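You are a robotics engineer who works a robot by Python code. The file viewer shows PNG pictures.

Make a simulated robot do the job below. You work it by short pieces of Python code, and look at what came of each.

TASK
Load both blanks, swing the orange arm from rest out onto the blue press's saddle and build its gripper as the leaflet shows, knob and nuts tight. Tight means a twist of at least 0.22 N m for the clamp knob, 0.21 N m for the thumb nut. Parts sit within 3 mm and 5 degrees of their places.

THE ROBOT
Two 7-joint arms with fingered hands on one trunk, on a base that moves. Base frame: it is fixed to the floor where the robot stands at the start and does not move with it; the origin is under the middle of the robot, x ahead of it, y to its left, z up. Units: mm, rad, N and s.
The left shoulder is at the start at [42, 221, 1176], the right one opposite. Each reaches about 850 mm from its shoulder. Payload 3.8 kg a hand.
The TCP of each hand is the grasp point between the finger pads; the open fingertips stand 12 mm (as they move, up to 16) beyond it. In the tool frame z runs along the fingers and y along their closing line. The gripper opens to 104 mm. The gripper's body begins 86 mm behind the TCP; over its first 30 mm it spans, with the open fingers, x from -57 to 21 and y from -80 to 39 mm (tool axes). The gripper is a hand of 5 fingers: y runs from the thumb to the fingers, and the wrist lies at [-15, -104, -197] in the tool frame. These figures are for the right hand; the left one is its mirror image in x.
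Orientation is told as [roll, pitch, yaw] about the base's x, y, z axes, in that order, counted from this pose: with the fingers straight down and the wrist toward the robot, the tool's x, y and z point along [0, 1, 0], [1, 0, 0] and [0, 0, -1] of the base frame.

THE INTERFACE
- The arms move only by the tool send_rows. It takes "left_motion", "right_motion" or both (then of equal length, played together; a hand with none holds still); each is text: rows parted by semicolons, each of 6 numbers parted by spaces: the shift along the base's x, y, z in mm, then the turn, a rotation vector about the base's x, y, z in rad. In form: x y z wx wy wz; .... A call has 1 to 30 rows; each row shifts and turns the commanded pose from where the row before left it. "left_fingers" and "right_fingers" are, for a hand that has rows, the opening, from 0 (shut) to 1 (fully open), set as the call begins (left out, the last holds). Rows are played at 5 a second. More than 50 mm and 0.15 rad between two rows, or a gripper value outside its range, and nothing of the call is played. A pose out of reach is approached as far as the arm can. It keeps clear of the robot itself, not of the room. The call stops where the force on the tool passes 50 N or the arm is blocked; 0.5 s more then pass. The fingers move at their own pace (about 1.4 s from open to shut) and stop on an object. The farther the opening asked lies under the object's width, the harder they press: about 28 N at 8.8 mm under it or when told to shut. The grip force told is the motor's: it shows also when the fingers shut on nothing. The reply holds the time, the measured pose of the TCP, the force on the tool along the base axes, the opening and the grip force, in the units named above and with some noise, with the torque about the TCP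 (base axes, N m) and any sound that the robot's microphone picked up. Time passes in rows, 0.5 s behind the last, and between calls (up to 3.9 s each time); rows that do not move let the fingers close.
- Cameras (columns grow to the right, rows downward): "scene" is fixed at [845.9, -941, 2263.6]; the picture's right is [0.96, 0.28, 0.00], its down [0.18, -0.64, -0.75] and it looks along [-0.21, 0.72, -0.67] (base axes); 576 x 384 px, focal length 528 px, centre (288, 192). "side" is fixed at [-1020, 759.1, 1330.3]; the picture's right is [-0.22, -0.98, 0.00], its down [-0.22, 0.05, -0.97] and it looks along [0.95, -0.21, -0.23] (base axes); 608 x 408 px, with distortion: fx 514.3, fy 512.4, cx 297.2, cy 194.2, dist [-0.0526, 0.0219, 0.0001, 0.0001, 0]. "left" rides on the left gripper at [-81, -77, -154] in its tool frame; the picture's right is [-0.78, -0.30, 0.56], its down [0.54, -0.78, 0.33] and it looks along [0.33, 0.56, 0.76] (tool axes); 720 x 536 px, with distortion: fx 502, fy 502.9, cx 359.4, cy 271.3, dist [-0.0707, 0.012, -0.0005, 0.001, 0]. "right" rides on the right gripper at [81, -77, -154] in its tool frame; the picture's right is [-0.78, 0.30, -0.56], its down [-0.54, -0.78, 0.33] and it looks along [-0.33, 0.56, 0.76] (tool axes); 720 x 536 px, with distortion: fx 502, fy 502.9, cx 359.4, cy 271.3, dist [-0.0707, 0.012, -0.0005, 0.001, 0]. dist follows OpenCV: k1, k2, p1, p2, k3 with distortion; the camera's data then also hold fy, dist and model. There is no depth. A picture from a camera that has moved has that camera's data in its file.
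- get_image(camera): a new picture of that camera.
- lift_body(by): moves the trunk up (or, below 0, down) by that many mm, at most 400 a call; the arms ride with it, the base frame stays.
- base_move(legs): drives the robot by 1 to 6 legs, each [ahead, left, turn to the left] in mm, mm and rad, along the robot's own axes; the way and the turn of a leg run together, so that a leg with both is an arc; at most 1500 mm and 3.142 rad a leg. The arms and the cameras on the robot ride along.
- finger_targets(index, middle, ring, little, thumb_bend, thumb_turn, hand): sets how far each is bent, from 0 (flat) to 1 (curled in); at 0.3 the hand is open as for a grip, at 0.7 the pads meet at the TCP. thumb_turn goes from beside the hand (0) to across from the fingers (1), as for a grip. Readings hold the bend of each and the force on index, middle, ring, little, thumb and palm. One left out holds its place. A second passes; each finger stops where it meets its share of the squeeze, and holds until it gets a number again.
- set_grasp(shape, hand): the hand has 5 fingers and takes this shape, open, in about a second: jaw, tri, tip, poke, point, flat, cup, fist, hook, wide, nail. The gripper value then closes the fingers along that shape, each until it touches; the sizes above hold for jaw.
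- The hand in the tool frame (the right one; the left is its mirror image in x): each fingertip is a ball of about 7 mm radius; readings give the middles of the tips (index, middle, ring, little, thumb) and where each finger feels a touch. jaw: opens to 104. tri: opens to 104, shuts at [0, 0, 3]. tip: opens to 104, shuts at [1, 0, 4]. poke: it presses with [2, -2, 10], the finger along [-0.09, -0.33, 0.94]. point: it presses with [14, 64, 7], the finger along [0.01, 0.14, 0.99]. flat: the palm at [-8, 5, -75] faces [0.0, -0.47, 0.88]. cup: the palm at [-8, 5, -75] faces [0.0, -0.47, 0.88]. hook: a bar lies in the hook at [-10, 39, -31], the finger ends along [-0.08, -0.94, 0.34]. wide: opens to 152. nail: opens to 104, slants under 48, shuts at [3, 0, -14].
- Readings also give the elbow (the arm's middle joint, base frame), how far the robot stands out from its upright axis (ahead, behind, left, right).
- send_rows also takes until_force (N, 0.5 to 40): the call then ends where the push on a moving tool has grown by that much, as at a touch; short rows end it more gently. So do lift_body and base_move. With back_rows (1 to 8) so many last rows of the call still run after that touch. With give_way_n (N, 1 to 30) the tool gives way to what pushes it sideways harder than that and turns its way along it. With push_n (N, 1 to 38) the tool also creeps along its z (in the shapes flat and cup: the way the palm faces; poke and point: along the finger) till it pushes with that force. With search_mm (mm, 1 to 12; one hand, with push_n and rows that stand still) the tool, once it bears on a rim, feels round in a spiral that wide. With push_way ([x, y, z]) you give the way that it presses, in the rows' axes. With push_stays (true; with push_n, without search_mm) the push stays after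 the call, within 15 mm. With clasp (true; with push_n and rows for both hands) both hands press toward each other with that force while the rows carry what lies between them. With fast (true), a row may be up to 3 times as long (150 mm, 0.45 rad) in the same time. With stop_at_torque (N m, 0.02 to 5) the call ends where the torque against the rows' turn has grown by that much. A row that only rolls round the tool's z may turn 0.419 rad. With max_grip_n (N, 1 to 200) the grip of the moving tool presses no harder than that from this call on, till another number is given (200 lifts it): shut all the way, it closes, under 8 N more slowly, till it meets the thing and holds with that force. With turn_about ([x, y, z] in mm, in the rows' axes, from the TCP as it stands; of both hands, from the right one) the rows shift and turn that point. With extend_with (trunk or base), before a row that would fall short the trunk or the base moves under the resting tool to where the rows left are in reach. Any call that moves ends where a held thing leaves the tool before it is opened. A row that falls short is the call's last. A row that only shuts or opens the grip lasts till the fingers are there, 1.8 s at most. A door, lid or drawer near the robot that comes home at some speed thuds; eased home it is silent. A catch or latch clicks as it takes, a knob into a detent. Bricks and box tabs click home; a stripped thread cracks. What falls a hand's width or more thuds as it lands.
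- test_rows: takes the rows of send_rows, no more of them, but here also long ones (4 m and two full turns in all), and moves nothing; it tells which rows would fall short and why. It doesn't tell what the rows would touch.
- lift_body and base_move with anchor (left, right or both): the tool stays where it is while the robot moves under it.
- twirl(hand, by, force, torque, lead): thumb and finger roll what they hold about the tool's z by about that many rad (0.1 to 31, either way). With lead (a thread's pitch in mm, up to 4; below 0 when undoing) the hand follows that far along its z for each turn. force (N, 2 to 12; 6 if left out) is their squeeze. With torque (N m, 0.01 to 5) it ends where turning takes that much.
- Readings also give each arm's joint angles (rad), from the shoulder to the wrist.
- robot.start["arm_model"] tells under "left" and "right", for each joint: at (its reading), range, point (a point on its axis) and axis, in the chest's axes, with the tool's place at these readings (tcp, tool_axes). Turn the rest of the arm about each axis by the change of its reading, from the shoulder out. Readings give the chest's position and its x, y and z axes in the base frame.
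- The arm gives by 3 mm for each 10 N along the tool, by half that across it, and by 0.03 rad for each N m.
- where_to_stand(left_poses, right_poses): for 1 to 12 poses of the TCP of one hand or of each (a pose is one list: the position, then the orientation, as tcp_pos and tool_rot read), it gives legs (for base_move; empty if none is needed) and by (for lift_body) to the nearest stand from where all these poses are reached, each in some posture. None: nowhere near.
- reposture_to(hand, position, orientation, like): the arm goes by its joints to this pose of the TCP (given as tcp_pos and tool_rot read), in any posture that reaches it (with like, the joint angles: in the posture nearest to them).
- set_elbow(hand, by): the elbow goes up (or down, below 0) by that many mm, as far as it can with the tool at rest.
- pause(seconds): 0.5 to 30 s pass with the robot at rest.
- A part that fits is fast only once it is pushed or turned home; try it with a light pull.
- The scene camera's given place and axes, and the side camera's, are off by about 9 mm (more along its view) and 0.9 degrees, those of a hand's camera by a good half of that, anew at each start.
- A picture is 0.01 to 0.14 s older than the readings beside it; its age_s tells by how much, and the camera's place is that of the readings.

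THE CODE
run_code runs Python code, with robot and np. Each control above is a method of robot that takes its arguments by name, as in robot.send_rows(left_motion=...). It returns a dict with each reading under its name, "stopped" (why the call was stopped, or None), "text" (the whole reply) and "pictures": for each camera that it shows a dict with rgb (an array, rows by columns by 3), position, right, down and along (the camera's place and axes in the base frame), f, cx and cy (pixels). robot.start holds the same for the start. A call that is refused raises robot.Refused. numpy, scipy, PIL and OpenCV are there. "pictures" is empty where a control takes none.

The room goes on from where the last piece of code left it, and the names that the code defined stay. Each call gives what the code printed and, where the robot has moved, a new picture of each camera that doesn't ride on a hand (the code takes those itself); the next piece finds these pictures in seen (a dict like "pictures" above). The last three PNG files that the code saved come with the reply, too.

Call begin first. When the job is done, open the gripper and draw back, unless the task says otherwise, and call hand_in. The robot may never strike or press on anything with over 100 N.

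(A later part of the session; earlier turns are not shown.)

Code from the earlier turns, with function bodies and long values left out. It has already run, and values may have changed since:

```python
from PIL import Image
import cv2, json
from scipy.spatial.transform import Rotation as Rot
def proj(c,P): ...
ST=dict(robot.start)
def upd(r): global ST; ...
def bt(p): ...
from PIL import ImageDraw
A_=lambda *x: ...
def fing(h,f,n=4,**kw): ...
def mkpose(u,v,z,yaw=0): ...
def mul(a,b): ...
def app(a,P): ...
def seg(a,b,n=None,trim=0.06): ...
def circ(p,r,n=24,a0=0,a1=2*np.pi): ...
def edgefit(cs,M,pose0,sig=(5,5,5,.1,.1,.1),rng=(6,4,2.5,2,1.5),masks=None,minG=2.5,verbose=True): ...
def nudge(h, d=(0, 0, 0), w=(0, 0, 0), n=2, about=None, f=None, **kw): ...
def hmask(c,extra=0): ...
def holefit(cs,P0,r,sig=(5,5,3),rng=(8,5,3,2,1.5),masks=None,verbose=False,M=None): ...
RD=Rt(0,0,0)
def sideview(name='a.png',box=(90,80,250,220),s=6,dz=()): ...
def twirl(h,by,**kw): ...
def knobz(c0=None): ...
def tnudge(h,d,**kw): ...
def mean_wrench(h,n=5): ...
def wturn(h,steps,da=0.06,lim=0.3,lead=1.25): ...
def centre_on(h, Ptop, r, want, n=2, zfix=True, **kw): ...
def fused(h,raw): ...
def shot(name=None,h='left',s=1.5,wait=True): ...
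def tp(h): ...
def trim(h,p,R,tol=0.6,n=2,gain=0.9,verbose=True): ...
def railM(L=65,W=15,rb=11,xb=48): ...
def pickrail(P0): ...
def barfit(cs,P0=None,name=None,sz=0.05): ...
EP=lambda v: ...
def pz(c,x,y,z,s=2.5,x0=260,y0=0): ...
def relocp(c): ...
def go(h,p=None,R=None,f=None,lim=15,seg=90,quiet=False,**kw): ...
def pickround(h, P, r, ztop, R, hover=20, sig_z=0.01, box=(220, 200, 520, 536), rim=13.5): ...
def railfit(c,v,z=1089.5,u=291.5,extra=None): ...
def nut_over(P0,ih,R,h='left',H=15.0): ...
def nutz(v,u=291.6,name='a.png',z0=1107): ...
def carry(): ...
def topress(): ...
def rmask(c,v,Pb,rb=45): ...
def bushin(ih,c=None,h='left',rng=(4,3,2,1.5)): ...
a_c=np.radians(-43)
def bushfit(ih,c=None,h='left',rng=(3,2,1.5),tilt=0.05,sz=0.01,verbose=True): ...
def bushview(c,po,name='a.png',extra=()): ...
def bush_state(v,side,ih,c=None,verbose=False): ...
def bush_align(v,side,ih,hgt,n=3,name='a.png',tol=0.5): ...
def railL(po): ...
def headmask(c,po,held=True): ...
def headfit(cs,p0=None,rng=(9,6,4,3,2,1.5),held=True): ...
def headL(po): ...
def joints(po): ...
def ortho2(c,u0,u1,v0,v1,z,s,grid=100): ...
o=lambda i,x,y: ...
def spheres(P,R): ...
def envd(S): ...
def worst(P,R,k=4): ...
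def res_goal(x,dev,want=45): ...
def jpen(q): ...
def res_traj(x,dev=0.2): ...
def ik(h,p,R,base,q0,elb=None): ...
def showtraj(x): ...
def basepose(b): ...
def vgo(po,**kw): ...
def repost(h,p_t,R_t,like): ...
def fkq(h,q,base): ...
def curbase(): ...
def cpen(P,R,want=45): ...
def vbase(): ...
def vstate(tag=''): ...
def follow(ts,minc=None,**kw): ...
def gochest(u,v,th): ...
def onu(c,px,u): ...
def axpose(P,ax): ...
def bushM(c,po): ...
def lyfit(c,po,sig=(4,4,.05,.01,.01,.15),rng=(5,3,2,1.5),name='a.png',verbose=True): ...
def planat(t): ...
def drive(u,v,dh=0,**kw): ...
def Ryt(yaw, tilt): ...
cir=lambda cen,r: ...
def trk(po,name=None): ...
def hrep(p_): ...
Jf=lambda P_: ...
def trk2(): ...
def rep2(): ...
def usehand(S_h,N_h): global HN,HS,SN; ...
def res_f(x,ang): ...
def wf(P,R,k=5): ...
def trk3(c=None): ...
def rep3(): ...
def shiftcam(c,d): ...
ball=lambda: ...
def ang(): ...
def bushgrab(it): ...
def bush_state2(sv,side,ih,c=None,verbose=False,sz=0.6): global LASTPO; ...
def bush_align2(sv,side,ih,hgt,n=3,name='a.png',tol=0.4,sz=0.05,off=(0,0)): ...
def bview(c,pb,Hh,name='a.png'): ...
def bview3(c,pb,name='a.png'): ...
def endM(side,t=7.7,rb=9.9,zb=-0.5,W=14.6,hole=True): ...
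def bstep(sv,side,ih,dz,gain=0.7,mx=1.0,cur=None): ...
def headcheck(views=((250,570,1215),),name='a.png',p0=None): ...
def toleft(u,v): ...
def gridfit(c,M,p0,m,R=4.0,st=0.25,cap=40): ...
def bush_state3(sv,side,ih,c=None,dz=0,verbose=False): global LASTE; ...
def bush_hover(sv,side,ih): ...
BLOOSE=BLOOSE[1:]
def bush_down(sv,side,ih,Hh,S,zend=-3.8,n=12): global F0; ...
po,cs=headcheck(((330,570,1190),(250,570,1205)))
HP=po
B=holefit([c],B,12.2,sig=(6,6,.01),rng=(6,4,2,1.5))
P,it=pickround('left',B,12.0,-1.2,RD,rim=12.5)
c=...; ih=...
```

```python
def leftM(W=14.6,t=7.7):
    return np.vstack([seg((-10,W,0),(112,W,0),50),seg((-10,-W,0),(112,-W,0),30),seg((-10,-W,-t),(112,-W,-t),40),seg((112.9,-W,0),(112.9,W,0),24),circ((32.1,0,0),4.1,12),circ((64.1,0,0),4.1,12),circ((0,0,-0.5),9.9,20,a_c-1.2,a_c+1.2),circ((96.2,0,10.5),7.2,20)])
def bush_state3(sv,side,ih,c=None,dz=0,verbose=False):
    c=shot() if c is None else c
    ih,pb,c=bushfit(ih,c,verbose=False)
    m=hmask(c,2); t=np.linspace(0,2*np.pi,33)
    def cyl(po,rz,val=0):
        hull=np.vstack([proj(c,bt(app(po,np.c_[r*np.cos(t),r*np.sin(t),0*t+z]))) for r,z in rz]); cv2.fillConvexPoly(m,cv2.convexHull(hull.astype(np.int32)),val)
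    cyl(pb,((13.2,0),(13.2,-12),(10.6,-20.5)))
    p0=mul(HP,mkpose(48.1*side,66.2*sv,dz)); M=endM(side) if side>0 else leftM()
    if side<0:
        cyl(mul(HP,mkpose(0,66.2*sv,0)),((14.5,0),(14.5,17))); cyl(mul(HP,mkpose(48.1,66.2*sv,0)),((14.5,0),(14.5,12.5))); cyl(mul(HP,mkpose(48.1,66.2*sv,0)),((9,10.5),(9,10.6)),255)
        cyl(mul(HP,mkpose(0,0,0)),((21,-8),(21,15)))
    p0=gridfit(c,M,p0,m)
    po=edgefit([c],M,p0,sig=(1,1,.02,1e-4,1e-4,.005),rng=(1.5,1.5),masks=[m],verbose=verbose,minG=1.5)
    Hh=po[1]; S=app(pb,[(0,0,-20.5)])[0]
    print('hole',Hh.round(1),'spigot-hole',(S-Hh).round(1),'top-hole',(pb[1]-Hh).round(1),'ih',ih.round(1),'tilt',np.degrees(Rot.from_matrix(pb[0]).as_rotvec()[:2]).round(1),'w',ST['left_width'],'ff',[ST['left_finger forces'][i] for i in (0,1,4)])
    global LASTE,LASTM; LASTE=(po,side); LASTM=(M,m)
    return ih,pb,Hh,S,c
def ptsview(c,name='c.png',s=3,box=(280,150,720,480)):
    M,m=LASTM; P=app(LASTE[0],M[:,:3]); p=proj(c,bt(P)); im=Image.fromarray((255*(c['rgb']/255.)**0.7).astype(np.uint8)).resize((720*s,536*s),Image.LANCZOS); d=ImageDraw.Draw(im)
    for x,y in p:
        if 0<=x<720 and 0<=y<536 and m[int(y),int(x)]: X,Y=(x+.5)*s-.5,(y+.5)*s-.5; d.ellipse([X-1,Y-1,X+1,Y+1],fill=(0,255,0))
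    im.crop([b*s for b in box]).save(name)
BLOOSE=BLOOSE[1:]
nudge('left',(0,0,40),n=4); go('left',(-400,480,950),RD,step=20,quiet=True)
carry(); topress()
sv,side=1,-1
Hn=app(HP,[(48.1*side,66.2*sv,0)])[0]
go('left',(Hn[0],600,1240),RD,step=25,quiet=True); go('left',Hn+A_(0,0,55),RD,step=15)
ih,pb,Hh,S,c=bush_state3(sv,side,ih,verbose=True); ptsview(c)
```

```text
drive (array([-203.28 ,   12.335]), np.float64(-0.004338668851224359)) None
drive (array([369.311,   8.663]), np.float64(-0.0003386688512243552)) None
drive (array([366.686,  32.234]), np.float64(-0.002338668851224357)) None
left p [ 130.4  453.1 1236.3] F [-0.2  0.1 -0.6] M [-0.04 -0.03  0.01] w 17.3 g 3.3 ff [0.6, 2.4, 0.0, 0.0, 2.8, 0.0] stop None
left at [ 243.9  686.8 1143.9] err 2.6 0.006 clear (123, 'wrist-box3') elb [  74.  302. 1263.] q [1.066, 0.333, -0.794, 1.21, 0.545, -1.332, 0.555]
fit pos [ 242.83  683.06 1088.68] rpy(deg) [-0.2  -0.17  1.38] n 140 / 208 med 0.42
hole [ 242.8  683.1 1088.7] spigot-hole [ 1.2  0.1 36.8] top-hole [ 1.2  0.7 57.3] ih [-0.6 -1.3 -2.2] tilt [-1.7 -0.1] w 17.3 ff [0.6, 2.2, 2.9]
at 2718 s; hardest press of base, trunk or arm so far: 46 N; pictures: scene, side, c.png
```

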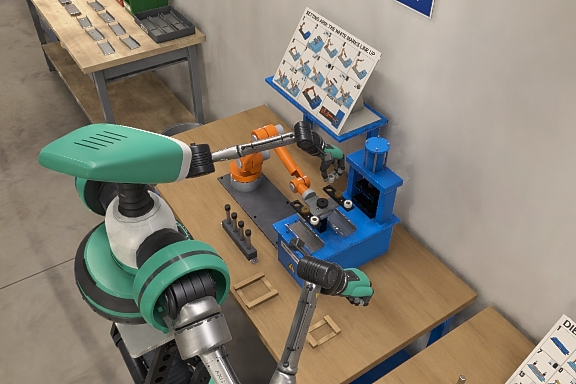

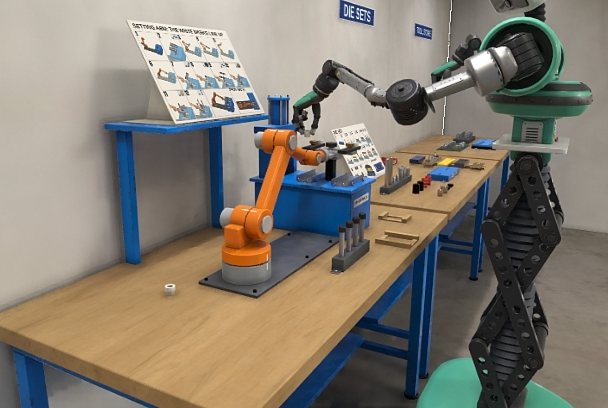

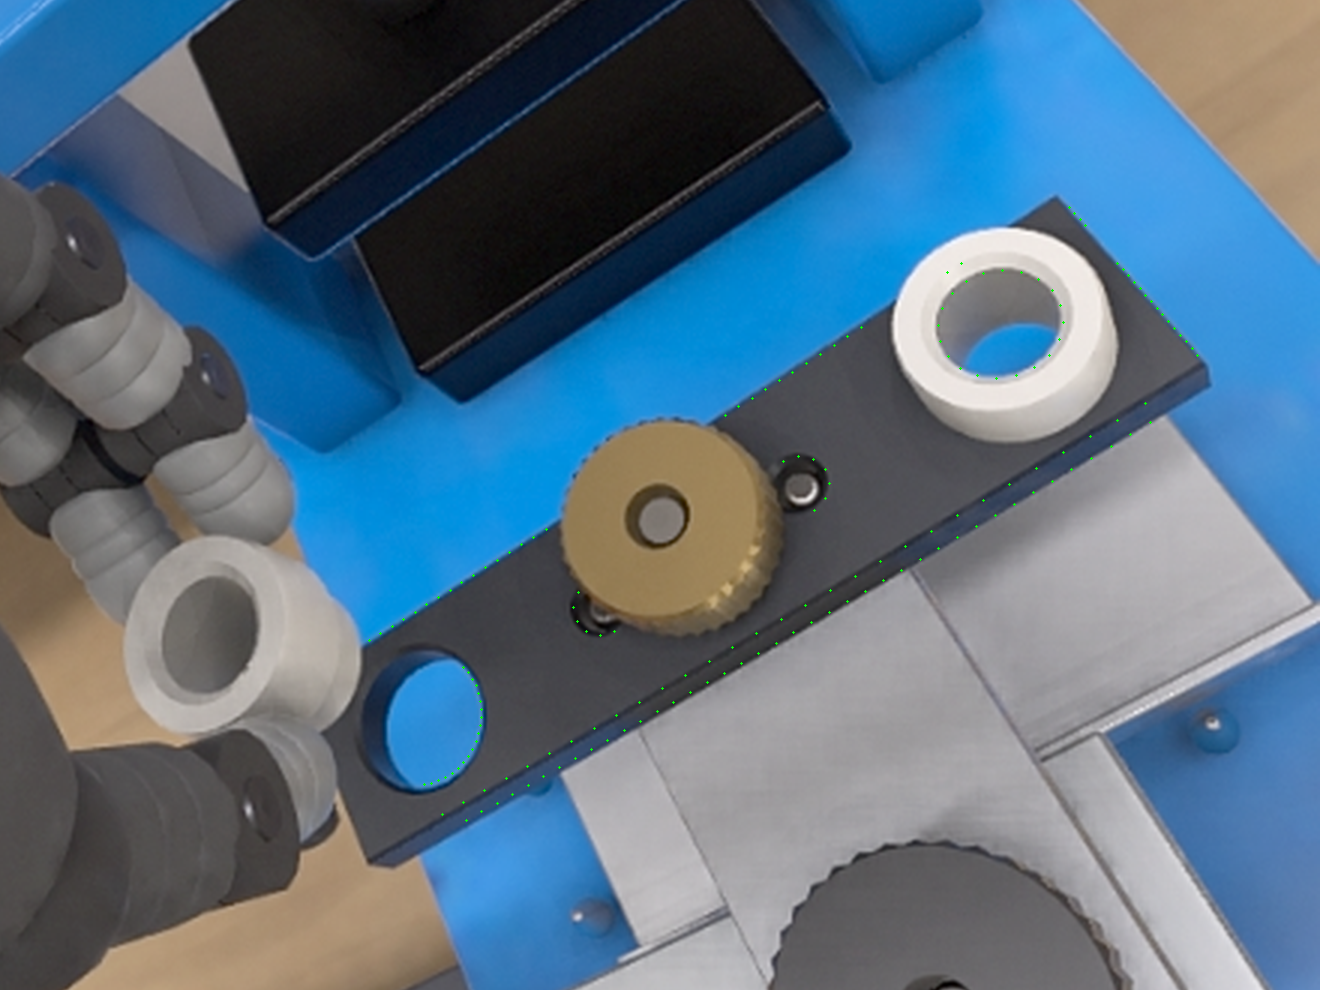

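```python
OFF=A_(0.0,0.4,0)
def bush_near(sv,side,ih,pb):
    w=-Rot.from_matrix(pb[0]).as_rotvec()*A_(1,1,0)*0.7; nudge('left',(0,0,0),w,n=2)
    for hgt in (10,4.5,3):
        ih,pb,Hh,S,c=bush_state3(sv,side,ih); e=Hh+OFF+A_(0,0,hgt)-S
        if hgt<5: e[:2]*=0.7
        r=nudge('left',e,n=max(2,int(np.linalg.norm(e)/5))); assert not r['stopped']
    ih,pb,Hh,S,c=bush_state3(sv,side,ih,verbose=True); bview3(c,pb); ptsview(c)
    return ih,Hh,S
ih,Hh,S=bush_near(sv,side,ih,pb)
```

```text
hole [ 242.6  683.3 1088.7] spigot-hole [ 2.3  0.  36.9] top-hole [ 2.2  0.3 57.4] ih [-0.5 -1.3 -2.2] tilt [-0.6 -0.2] w 17.3 ff [0.7, 2.3, 2.8]
hole [ 242.5  682.9 1088.7] spigot-hole [-0.5  1.2 10. ] top-hole [-0.5  1.3 30.5] ih [-0.6 -1.3 -2.2] tilt [-0.5 -0.1] w 17.3 ff [0.7, 2.2, 2.8]
hole [ 242.   682.6 1088.7] spigot-hole [-0.7  0.7  3.9] top-hole [-0.6  0.9 24.4] ih [-0.6 -1.3 -2.2] tilt [-0.5  0.5] w 17.3 ff [0.7, 2.4, 2.8]
fit pos [ 242.64  683.19 1088.68] rpy(deg) [-0.2  -0.17  1.1 ] n 114 / 208 med 0.48
hole [ 242.6  683.2 1088.7] spigot-hole [ 0.4 -0.7  2.4] top-hole [ 0.7 -0.4 22.9] ih [-0.6 -1.3 -2.2] tilt [-0.7  0.9] w 17.3 ff [0.7, 2.3, 2.9]
at 2724 s; hardest press of base, trunk or arm so far: 46 N; pictures: scene, side, a.png, c.png
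```

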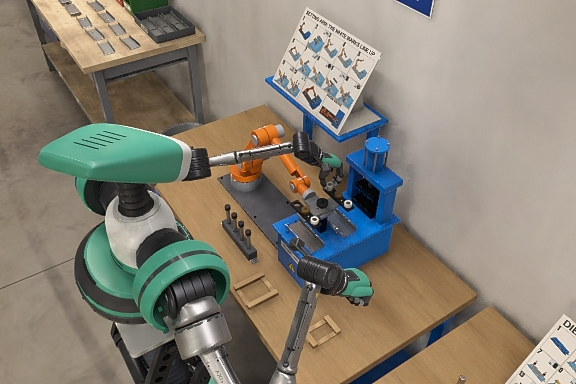

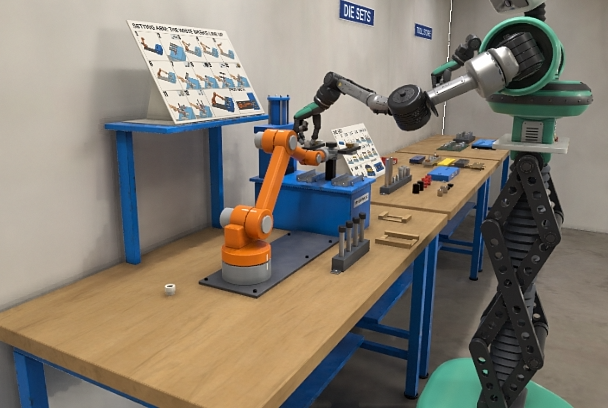

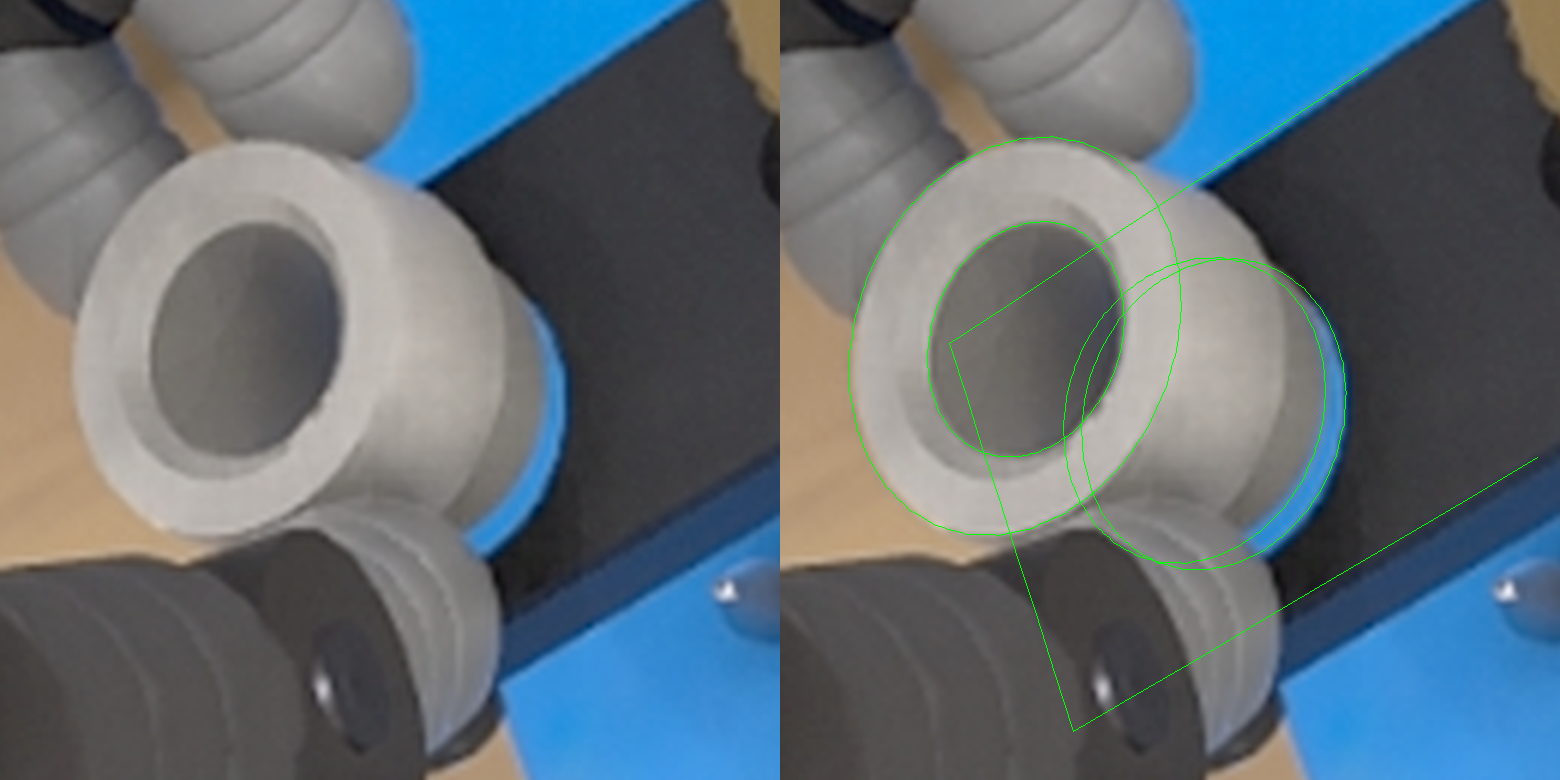

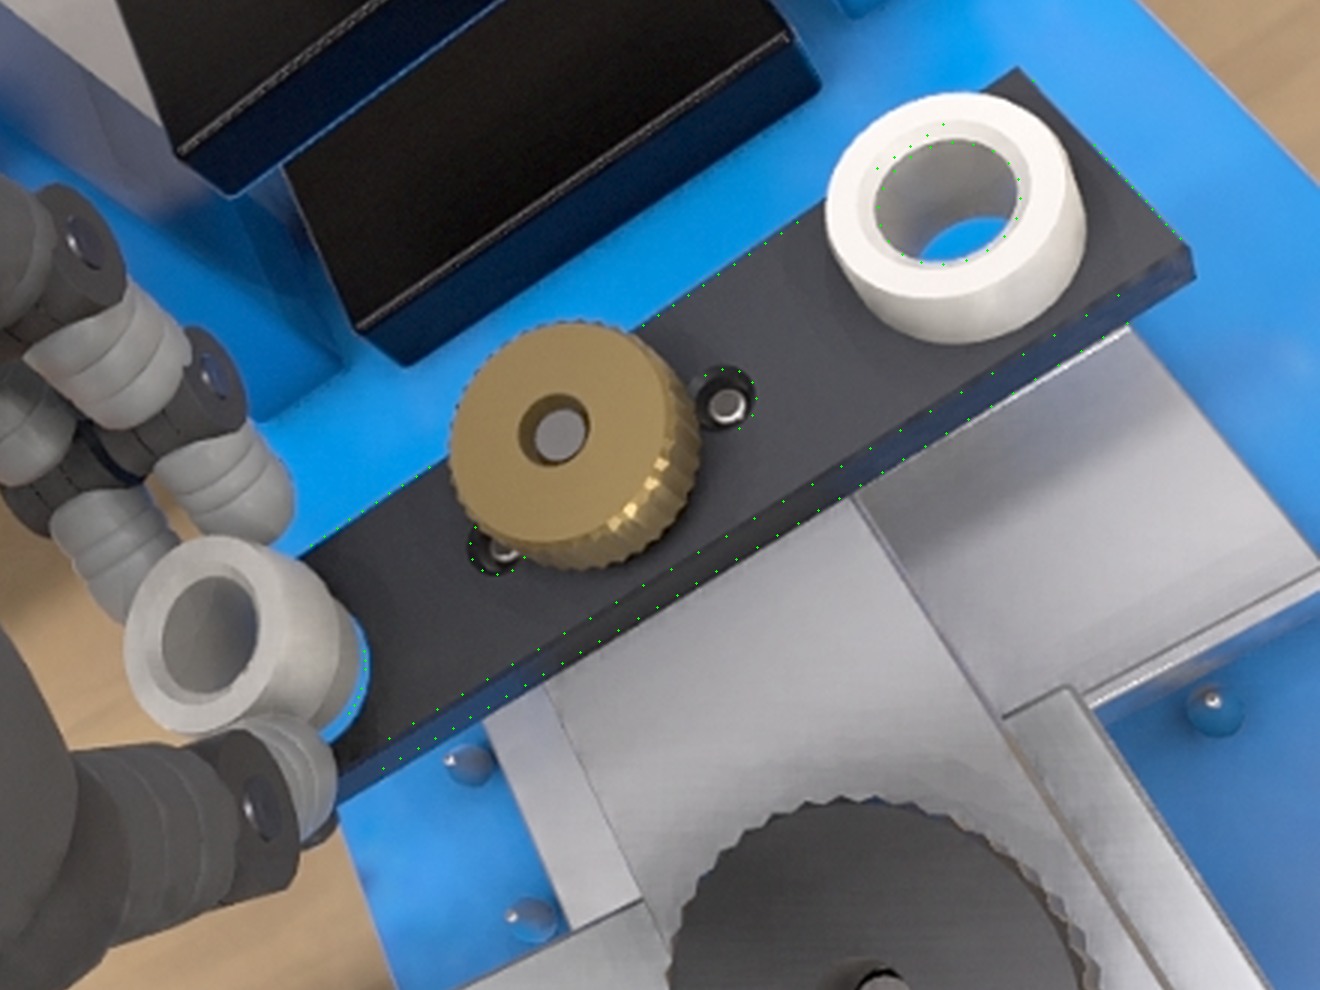

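```python
M,m=LASTM
for W_,t_ in ((14.6,7.7),(14.7,8.0),(14.8,8.0)):
    po=edgefit([c],leftM(W_,t_),(Rot.from_euler('xyz',np.radians([-0.2,-0.2,1.7])).as_matrix(),Hh+A_(0,-0.6,0)),sig=(1,1,1.0,1e-4,.003,.02),rng=(2,1.5,1.5),masks=[m],minG=1.5)
    print((S-po[1]).round(1))
LASTE=(po,-1); bview3(c,bushfit(ih,c,verbose=False)[1])
```

```text
fit pos [ 242.75  682.18 1089.24] rpy(deg) [-0.2  -0.18  1.81] n 147 / 208 med 0.26
[0.3 0.3 1.9]
fit pos [ 242.75  682.35 1089.16] rpy(deg) [-0.2  -0.21  1.83] n 153 / 208 med 0.26
[0.3 0.1 1.9]
fit pos [ 242.75  682.44 1089.07] rpy(deg) [-0.2  -0.23  1.84] n 155 / 208 med 0.24
[0.3 0.1 2. ]
at 2724 s; hardest press of base, trunk or arm so far: 46 N; pictures: a.png
```

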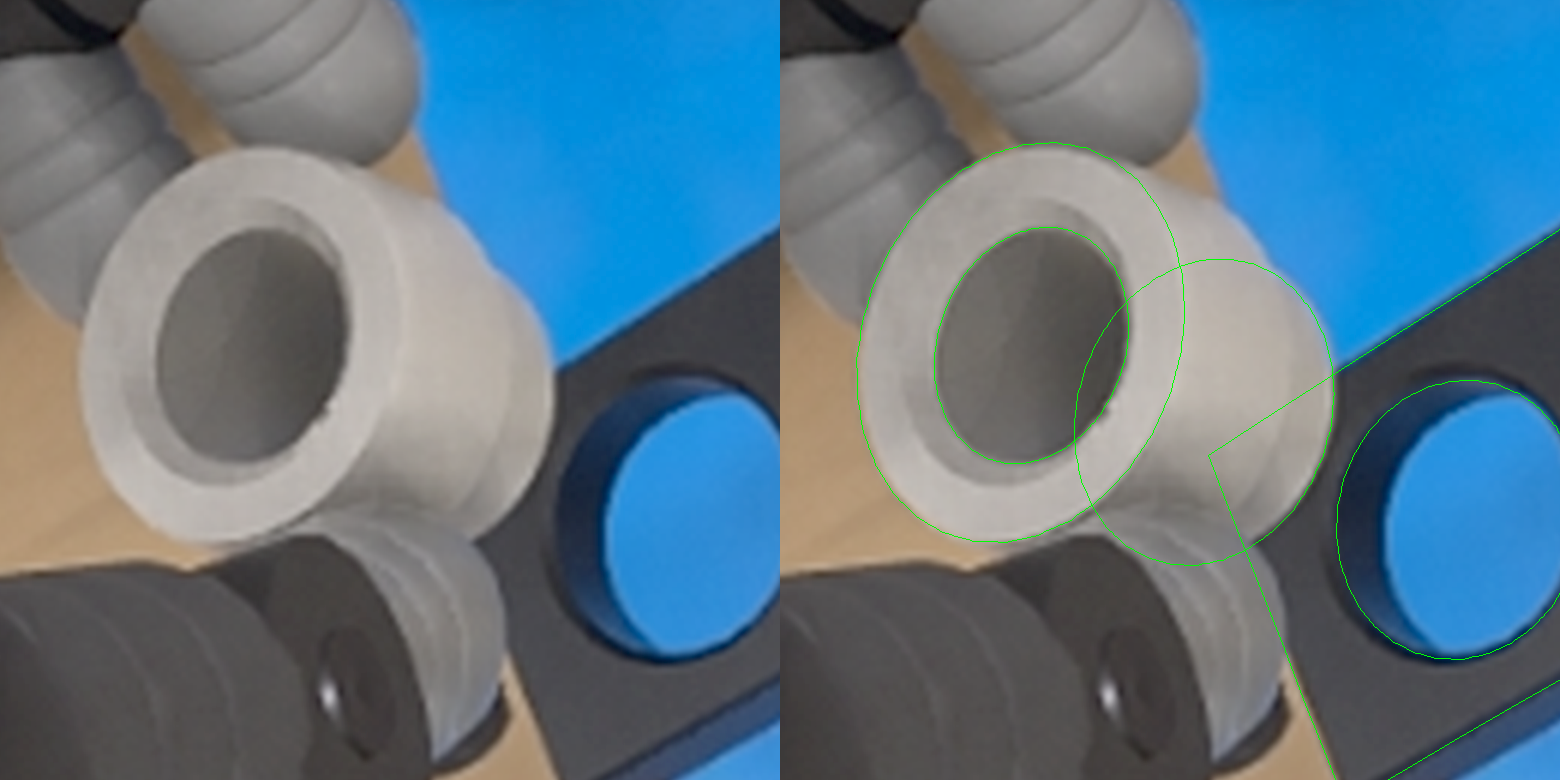

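```python
RAILP={1:po}
def leftM(W=14.7,t=8.0):
    return np.vstack([seg((-10,W,0),(112,W,0),50),seg((-10,-W,0),(112,-W,0),30),seg((-10,-W,-t),(112,-W,-t),40),seg((112.9,-W,0),(112.9,W,0),24),circ((32.1,0,0),4.1,12),circ((64.1,0,0),4.1,12),circ((0,0,-0.5),10.1,20,a_c-1.2,a_c+1.2),circ((96.2,0,10.5),7.2,20)])
def bush_state3(sv,side,ih,c=None,dz=0,verbose=False):
    c=shot() if c is None else c
    ih,pb,c=bushfit(ih,c,verbose=False)
    m=hmask(c,2); t=np.linspace(0,2*np.pi,33)
    def cyl(po,rz,val=0):
        hull=np.vstack([proj(c,bt(app(po,np.c_[r*np.cos(t),r*np.sin(t),0*t+z]))) for r,z in rz]); cv2.fillConvexPoly(m,cv2.convexHull(hull.astype(np.int32)),val)
    cyl(pb,((13.2,0),(13.2,-12),(10.6,-20.5)))
    p0=RAILP.get(sv,mul(HP,mkpose(48.1*side,66.2*sv,dz))); M=leftM()
    cyl(mul(HP,mkpose(0,66.2*sv,0)),((14.5,0),(14.5,17))); cyl(mul(HP,mkpose(48.1,66.2*sv,0)),((14.5,0),(14.5,12.5))); cyl(mul(HP,mkpose(48.1,66.2*sv,0)),((8.2,10.5),(8.2,10.6)),255)
    cyl(mul(HP,mkpose(0,0,0)),((21,-8),(21,15)))
    p0=gridfit(c,M,p0,m,R=3)
    po=edgefit([c],M,p0,sig=(1,1,.3,1e-4,.002,.01),rng=(2,1.5,1.5),masks=[m],verbose=verbose,minG=1.5)
    Hh=po[1]; S=app(pb,[(0,0,-20.5)])[0]
    print('hole',Hh.round(1),'spigot-hole',(S-Hh).round(1),'top-hole',(pb[1]-Hh).round(1),'ih',ih.round(1),'tilt',np.degrees(Rot.from_matrix(pb[0]).as_rotvec()[:2]).round(1),'w',ST['left_width'],'ff',[ST['left_finger forces'][i] for i in (0,1,4)])
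    global LASTE,LASTM; LASTE=(po,side); LASTM=(M,m)
    return ih,pb,Hh,S,c
ih,pb,Hh,S,c=bush_state3(sv,side,ih,verbose=True); bview3(c,pb)
```

```text
fit pos [ 242.5   681.97 1089.32] rpy(deg) [-0.2  -0.3   1.81] n 134 / 208 med 0.27
hole [ 242.5  682.  1089.3] spigot-hole [0.6 0.6 1.7] top-hole [ 0.8  0.8 22.2] ih [-0.6 -1.3 -2.2] tilt [-0.6  0.7] w 17.3 ff [0.7, 2.3, 2.8]
at 2725 s; hardest press of base, trunk or arm so far: 46 N; pictures: scene, side, a.png
```

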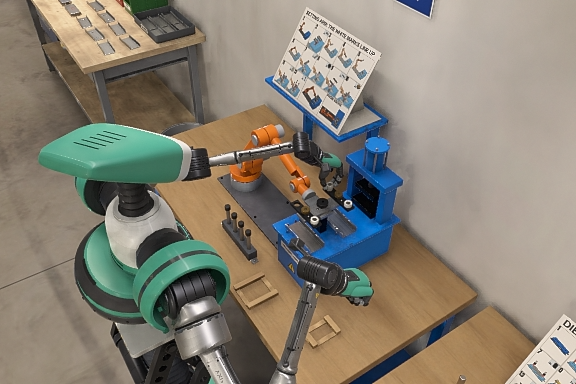

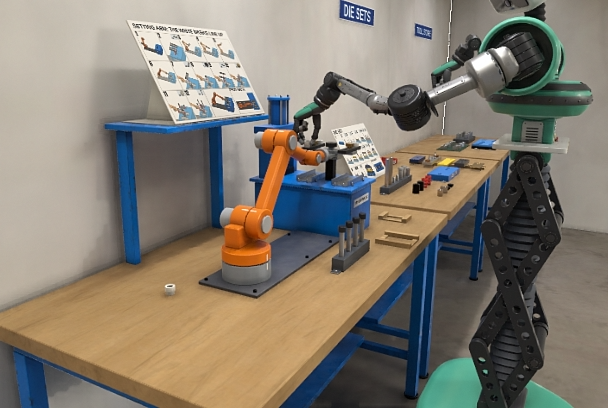

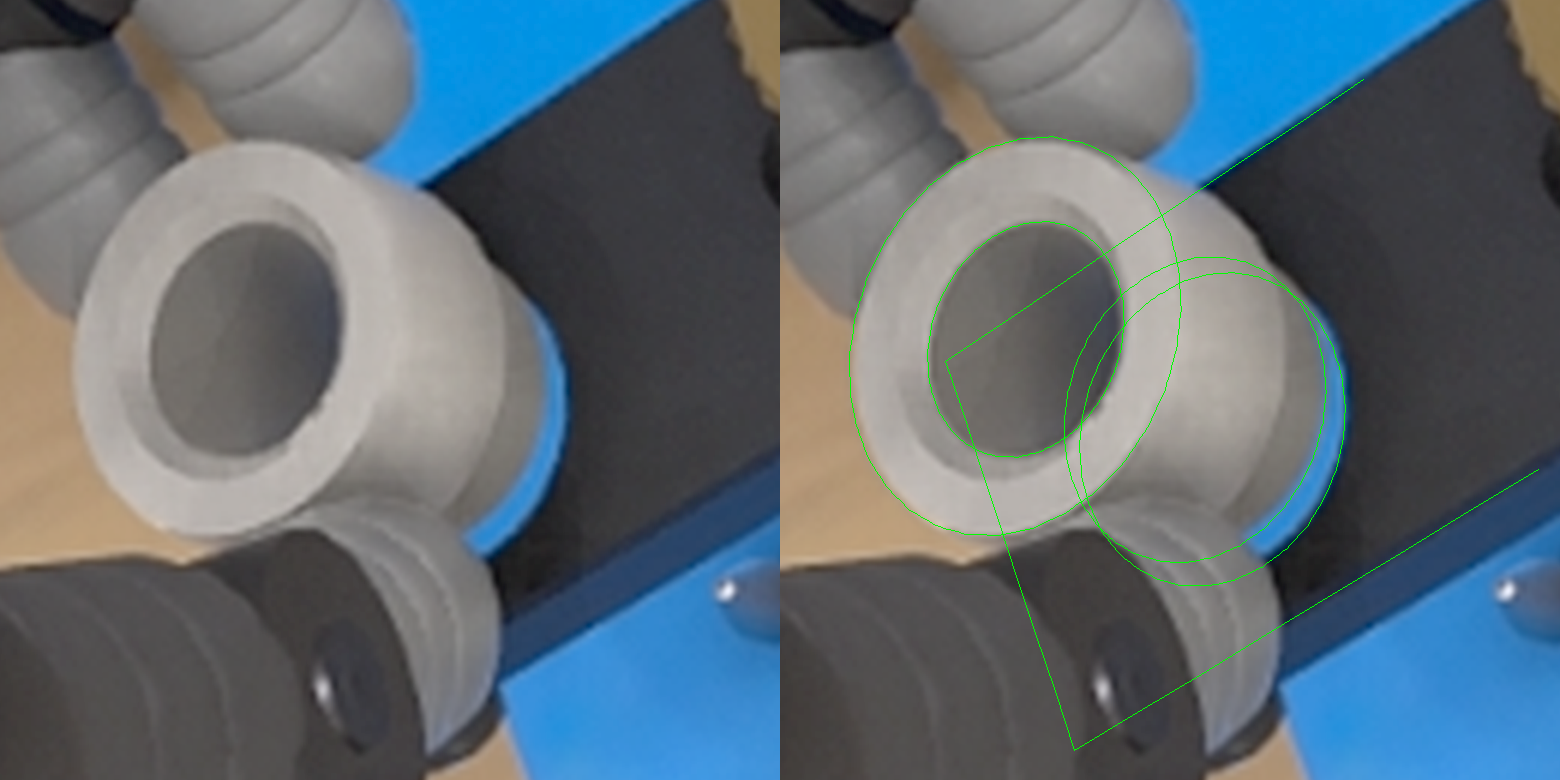

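```python
OFF=A_(0.4,0.45,0)
ih,Hh,S,F_=bush_down(sv,side,ih,Hh,S,zend=-3.3)
```

```text
hole [ 242.1  681.9 1089.4] spigot-hole [0.7 1.1 1.4] top-hole [ 1.6  1.3 21.8] ih [-1.1 -1.  -2.2] tilt [-0.4  2.3] w 16.0 ff [1.0, 1.4, 2.7]
   d [-0.1 -0.1 -0.8] F [-0.1 -0.5  0.7]
hole [ 242.1  682.1 1089.5] spigot-hole [0.2 1.  1.3] top-hole [ 0.6  1.  21.8] ih [-0.6 -1.1 -2.2] tilt [0.2 1. ] w 15.4 ff [0.9, 1.7, 3.3]
   d [-0.1 -0.3 -0.8] F [-0.4 -0.8  1.7]
at 2729 s; hardest press of base, trunk or arm so far: 46 N; pictures: scene, side, a.png
```

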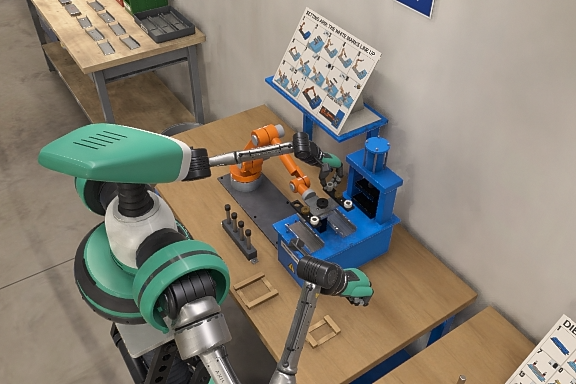

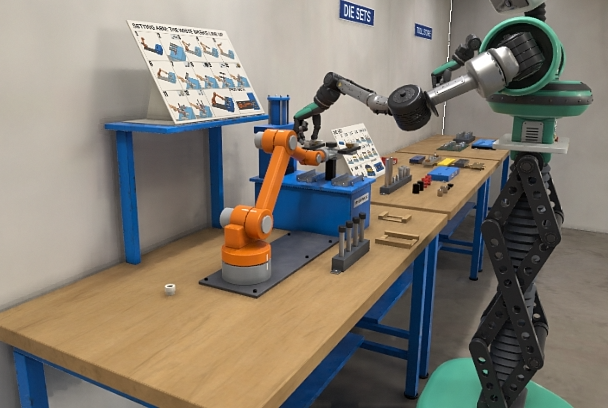

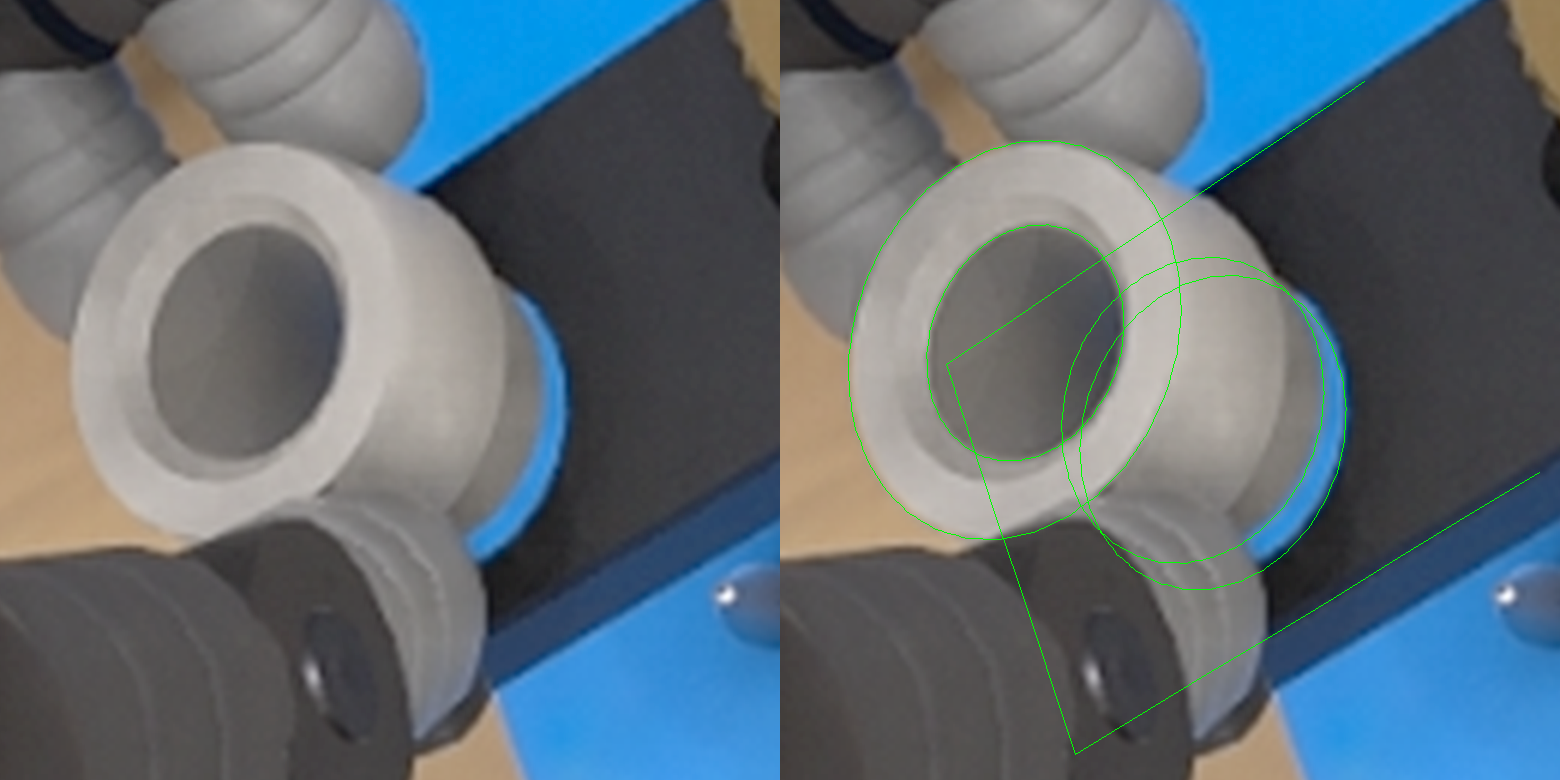

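```python
ih,pb,Hh,S,c,F_=bstep(sv,side,ih,1.6,gain=0,cur=(Hh,S))
OFF=A_(0.9,0.0,0)
ih,pb,Hh,S,c,F_=bstep(sv,side,ih,0.0,gain=0.8,mx=1.0,cur=(Hh,S))
bview3(c,pb)
```

```text
hole [ 242.4  682.3 1089.5] spigot-hole [0.3 1.2 1.8] top-hole [ 0.7  1.2 22.3] ih [-0.7 -1.  -2.2] tilt [0.1 1. ] w 15.3 ff [1.0, 1.9, 3.0]
   d [ 0.  -0.   1.6] F [-0.  -0.2  0. ]
hole [ 242.6  682.5 1089.9] spigot-hole [ 2.  -0.1  1.6] top-hole [ 1.9  0.6 22.1] ih [-1.2 -1.  -2.2] tilt [-1.9 -0.4] w 14.8 ff [1.1, 1.3, 2.4]
   d [ 0.5 -1.   0. ] F [-0.2  0.1  0.5]
at 2732 s; hardest press of base, trunk or arm so far: 46 N; pictures: scene, side, a.png
```

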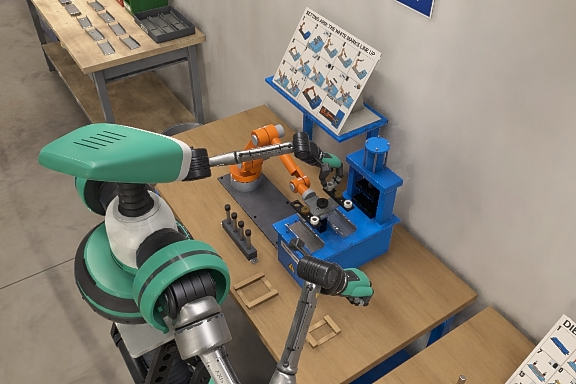

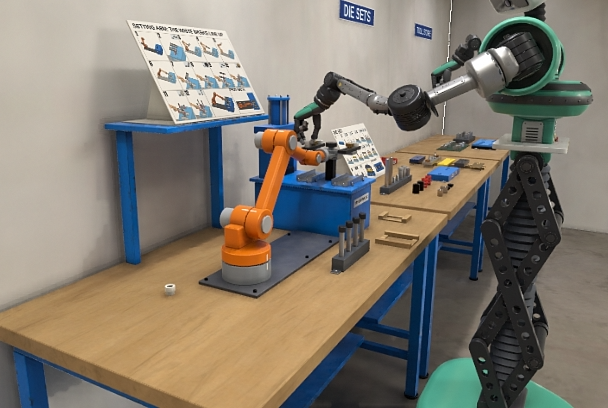

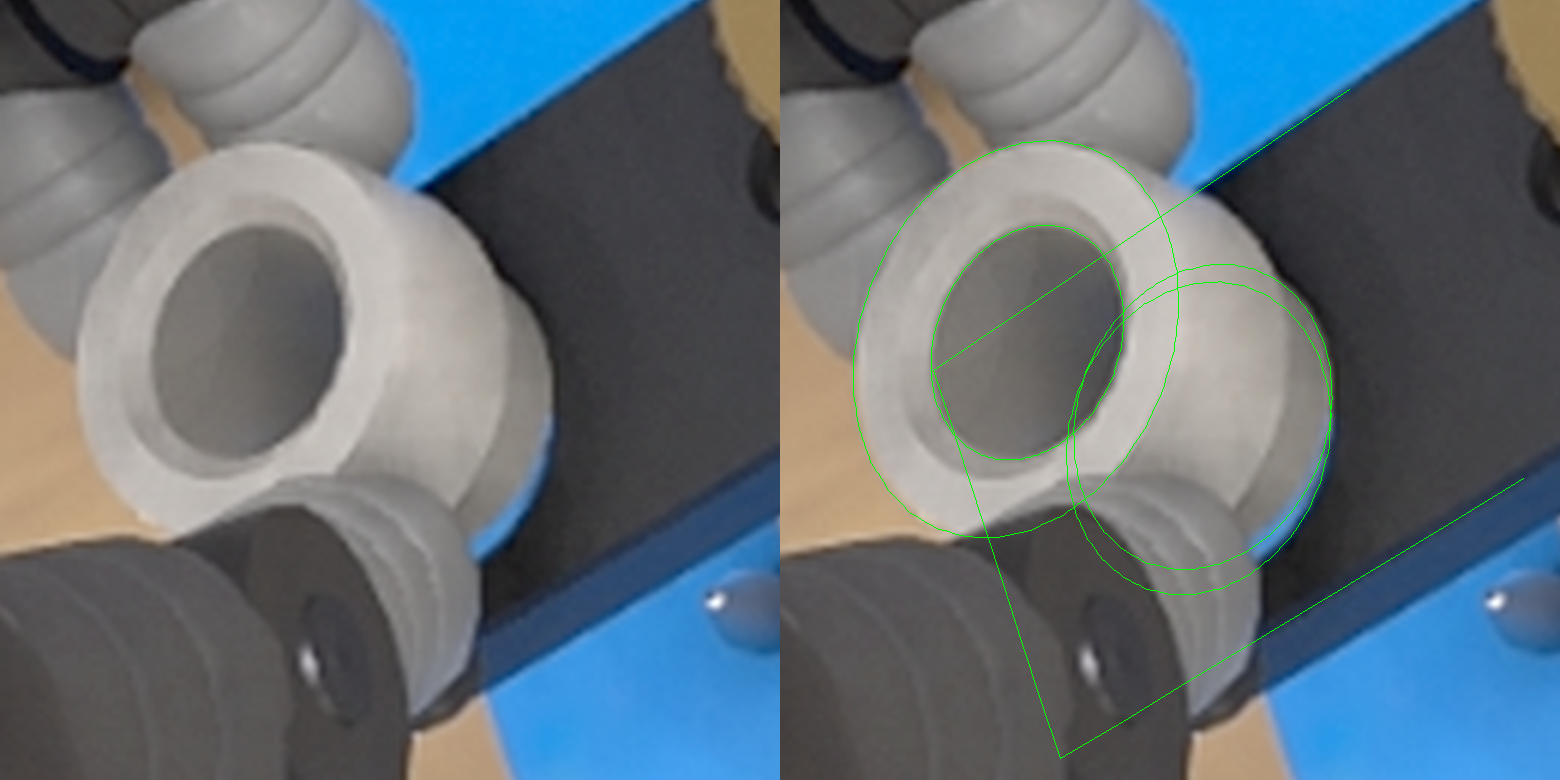

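```python
OFF=A_(0.9,-0.1,0)
ih,pb,Hh,S,c,F_=bstep(sv,side,ih,0.0,gain=0.6,mx=0.7,cur=(Hh,S))
bview3(c,pb)
```

```text
hole [ 242.6  682.5 1089.9] spigot-hole [ 1.7 -0.4  1.6] top-hole [ 1.4  0.4 22.1] ih [-0.9 -1.2 -2.2] tilt [-2.3 -0.8] w 15.3 ff [0.9, 1.4, 2.2]
   d [-0.7 -0.   0. ] F [0.  0.2 0. ]
at 2734 s; hardest press of base, trunk or arm so far: 46 N; pictures: scene, side, a.png
```

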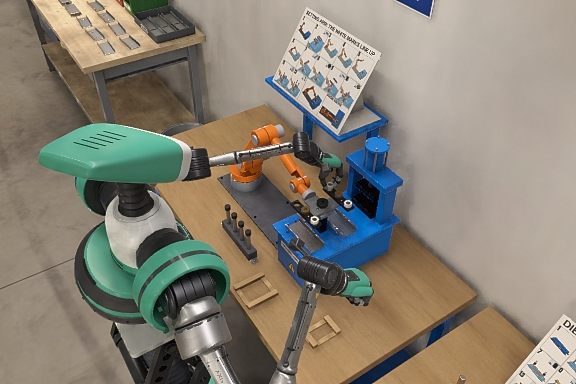

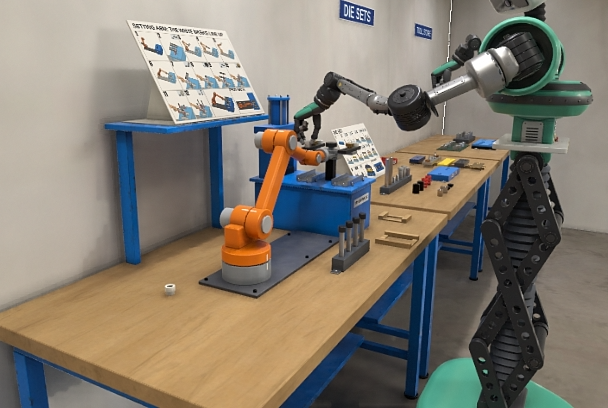

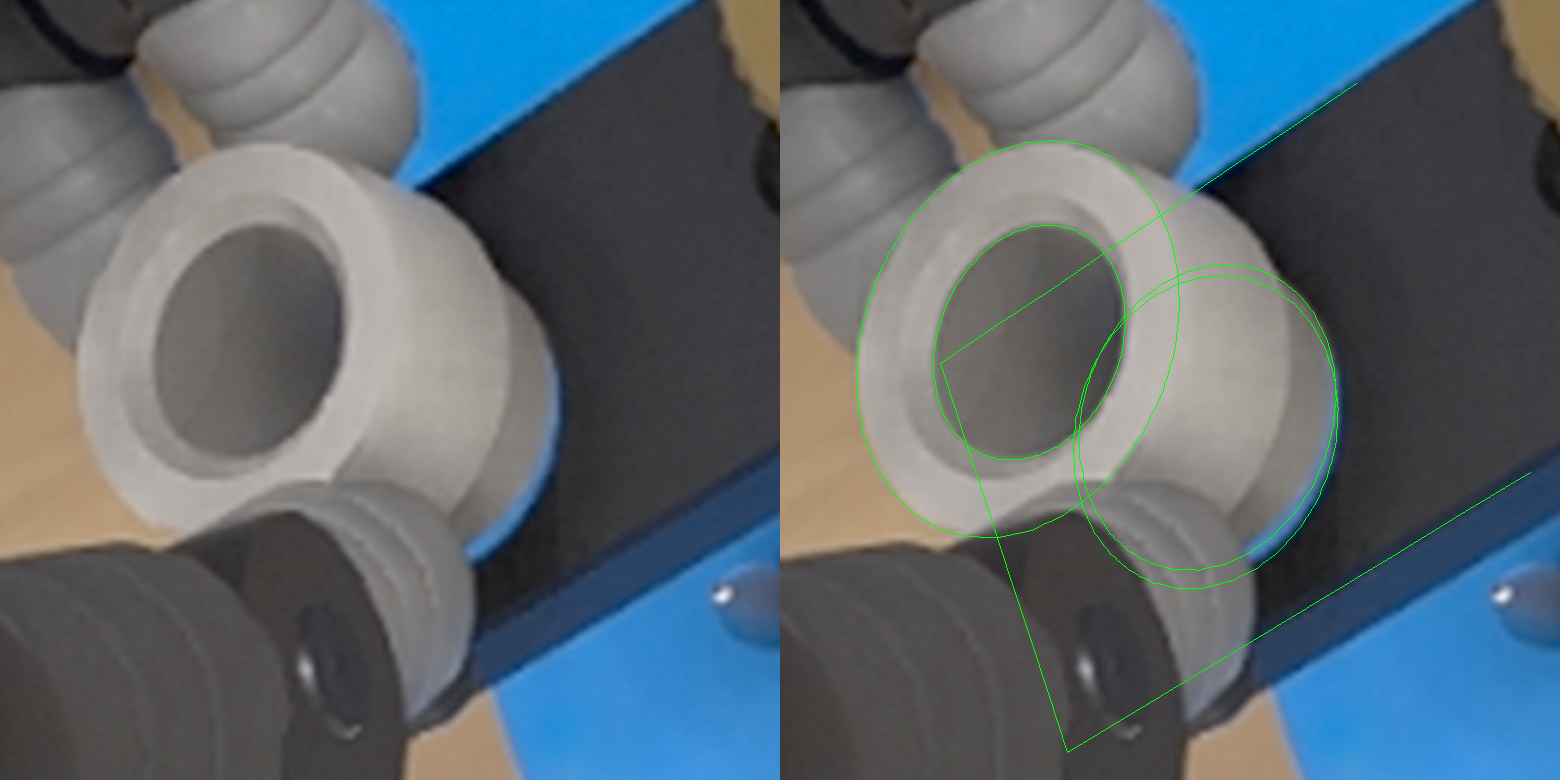

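```python
OFF=A_(1.2,-0.3,0)
for i in range(9):
    ih,pb,Hh,S,c,F_=bstep(sv,side,ih,-0.7,gain=0.4 if i==0 else 0,mx=0.3,cur=(Hh,S))
    if np.linalg.norm(F_)>1.1 or (S-Hh)[2]<-2.8: break
bview3(c,pb)
```

```text
hole [ 242.3  682.3 1089.3] spigot-hole [ 0.  -0.4  1.7] top-hole [ 0.   0.1 22.2] ih [-0.8 -1.2 -2.2] tilt [-1.3 -0.1] w 15.3 ff [0.9, 1.3, 2.2]
   d [-0.2  0.  -0.7] F [-0.1 -0.2  0.3]
hole [ 242.5  682.1 1089.5] spigot-hole [ 0.1 -0.1  1.1] top-hole [ 0.2  0.4 21.6] ih [-0.8 -1.2 -2.2] tilt [-1.3  0.2] w 15.3 ff [0.9, 1.3, 2.3]
   d [ 0.   0.  -0.7] F [-0.8 -0.3  0.4]
hole [ 242.1  681.9 1089.8] spigot-hole [ 1.1  0.  -0.3] top-hole [ 1.7  1.2 20.1] ih [-1.2 -1.4 -2.2] tilt [-3.2  1.9] w 13.7 ff [0.8, 0.6, 2.3]
   d [ 0.  -0.  -0.7] F [-0.5 -0.2  0.9]
at 2738 s; hardest press of base, trunk or arm so far: 46 N; pictures: scene, side, a.png
```

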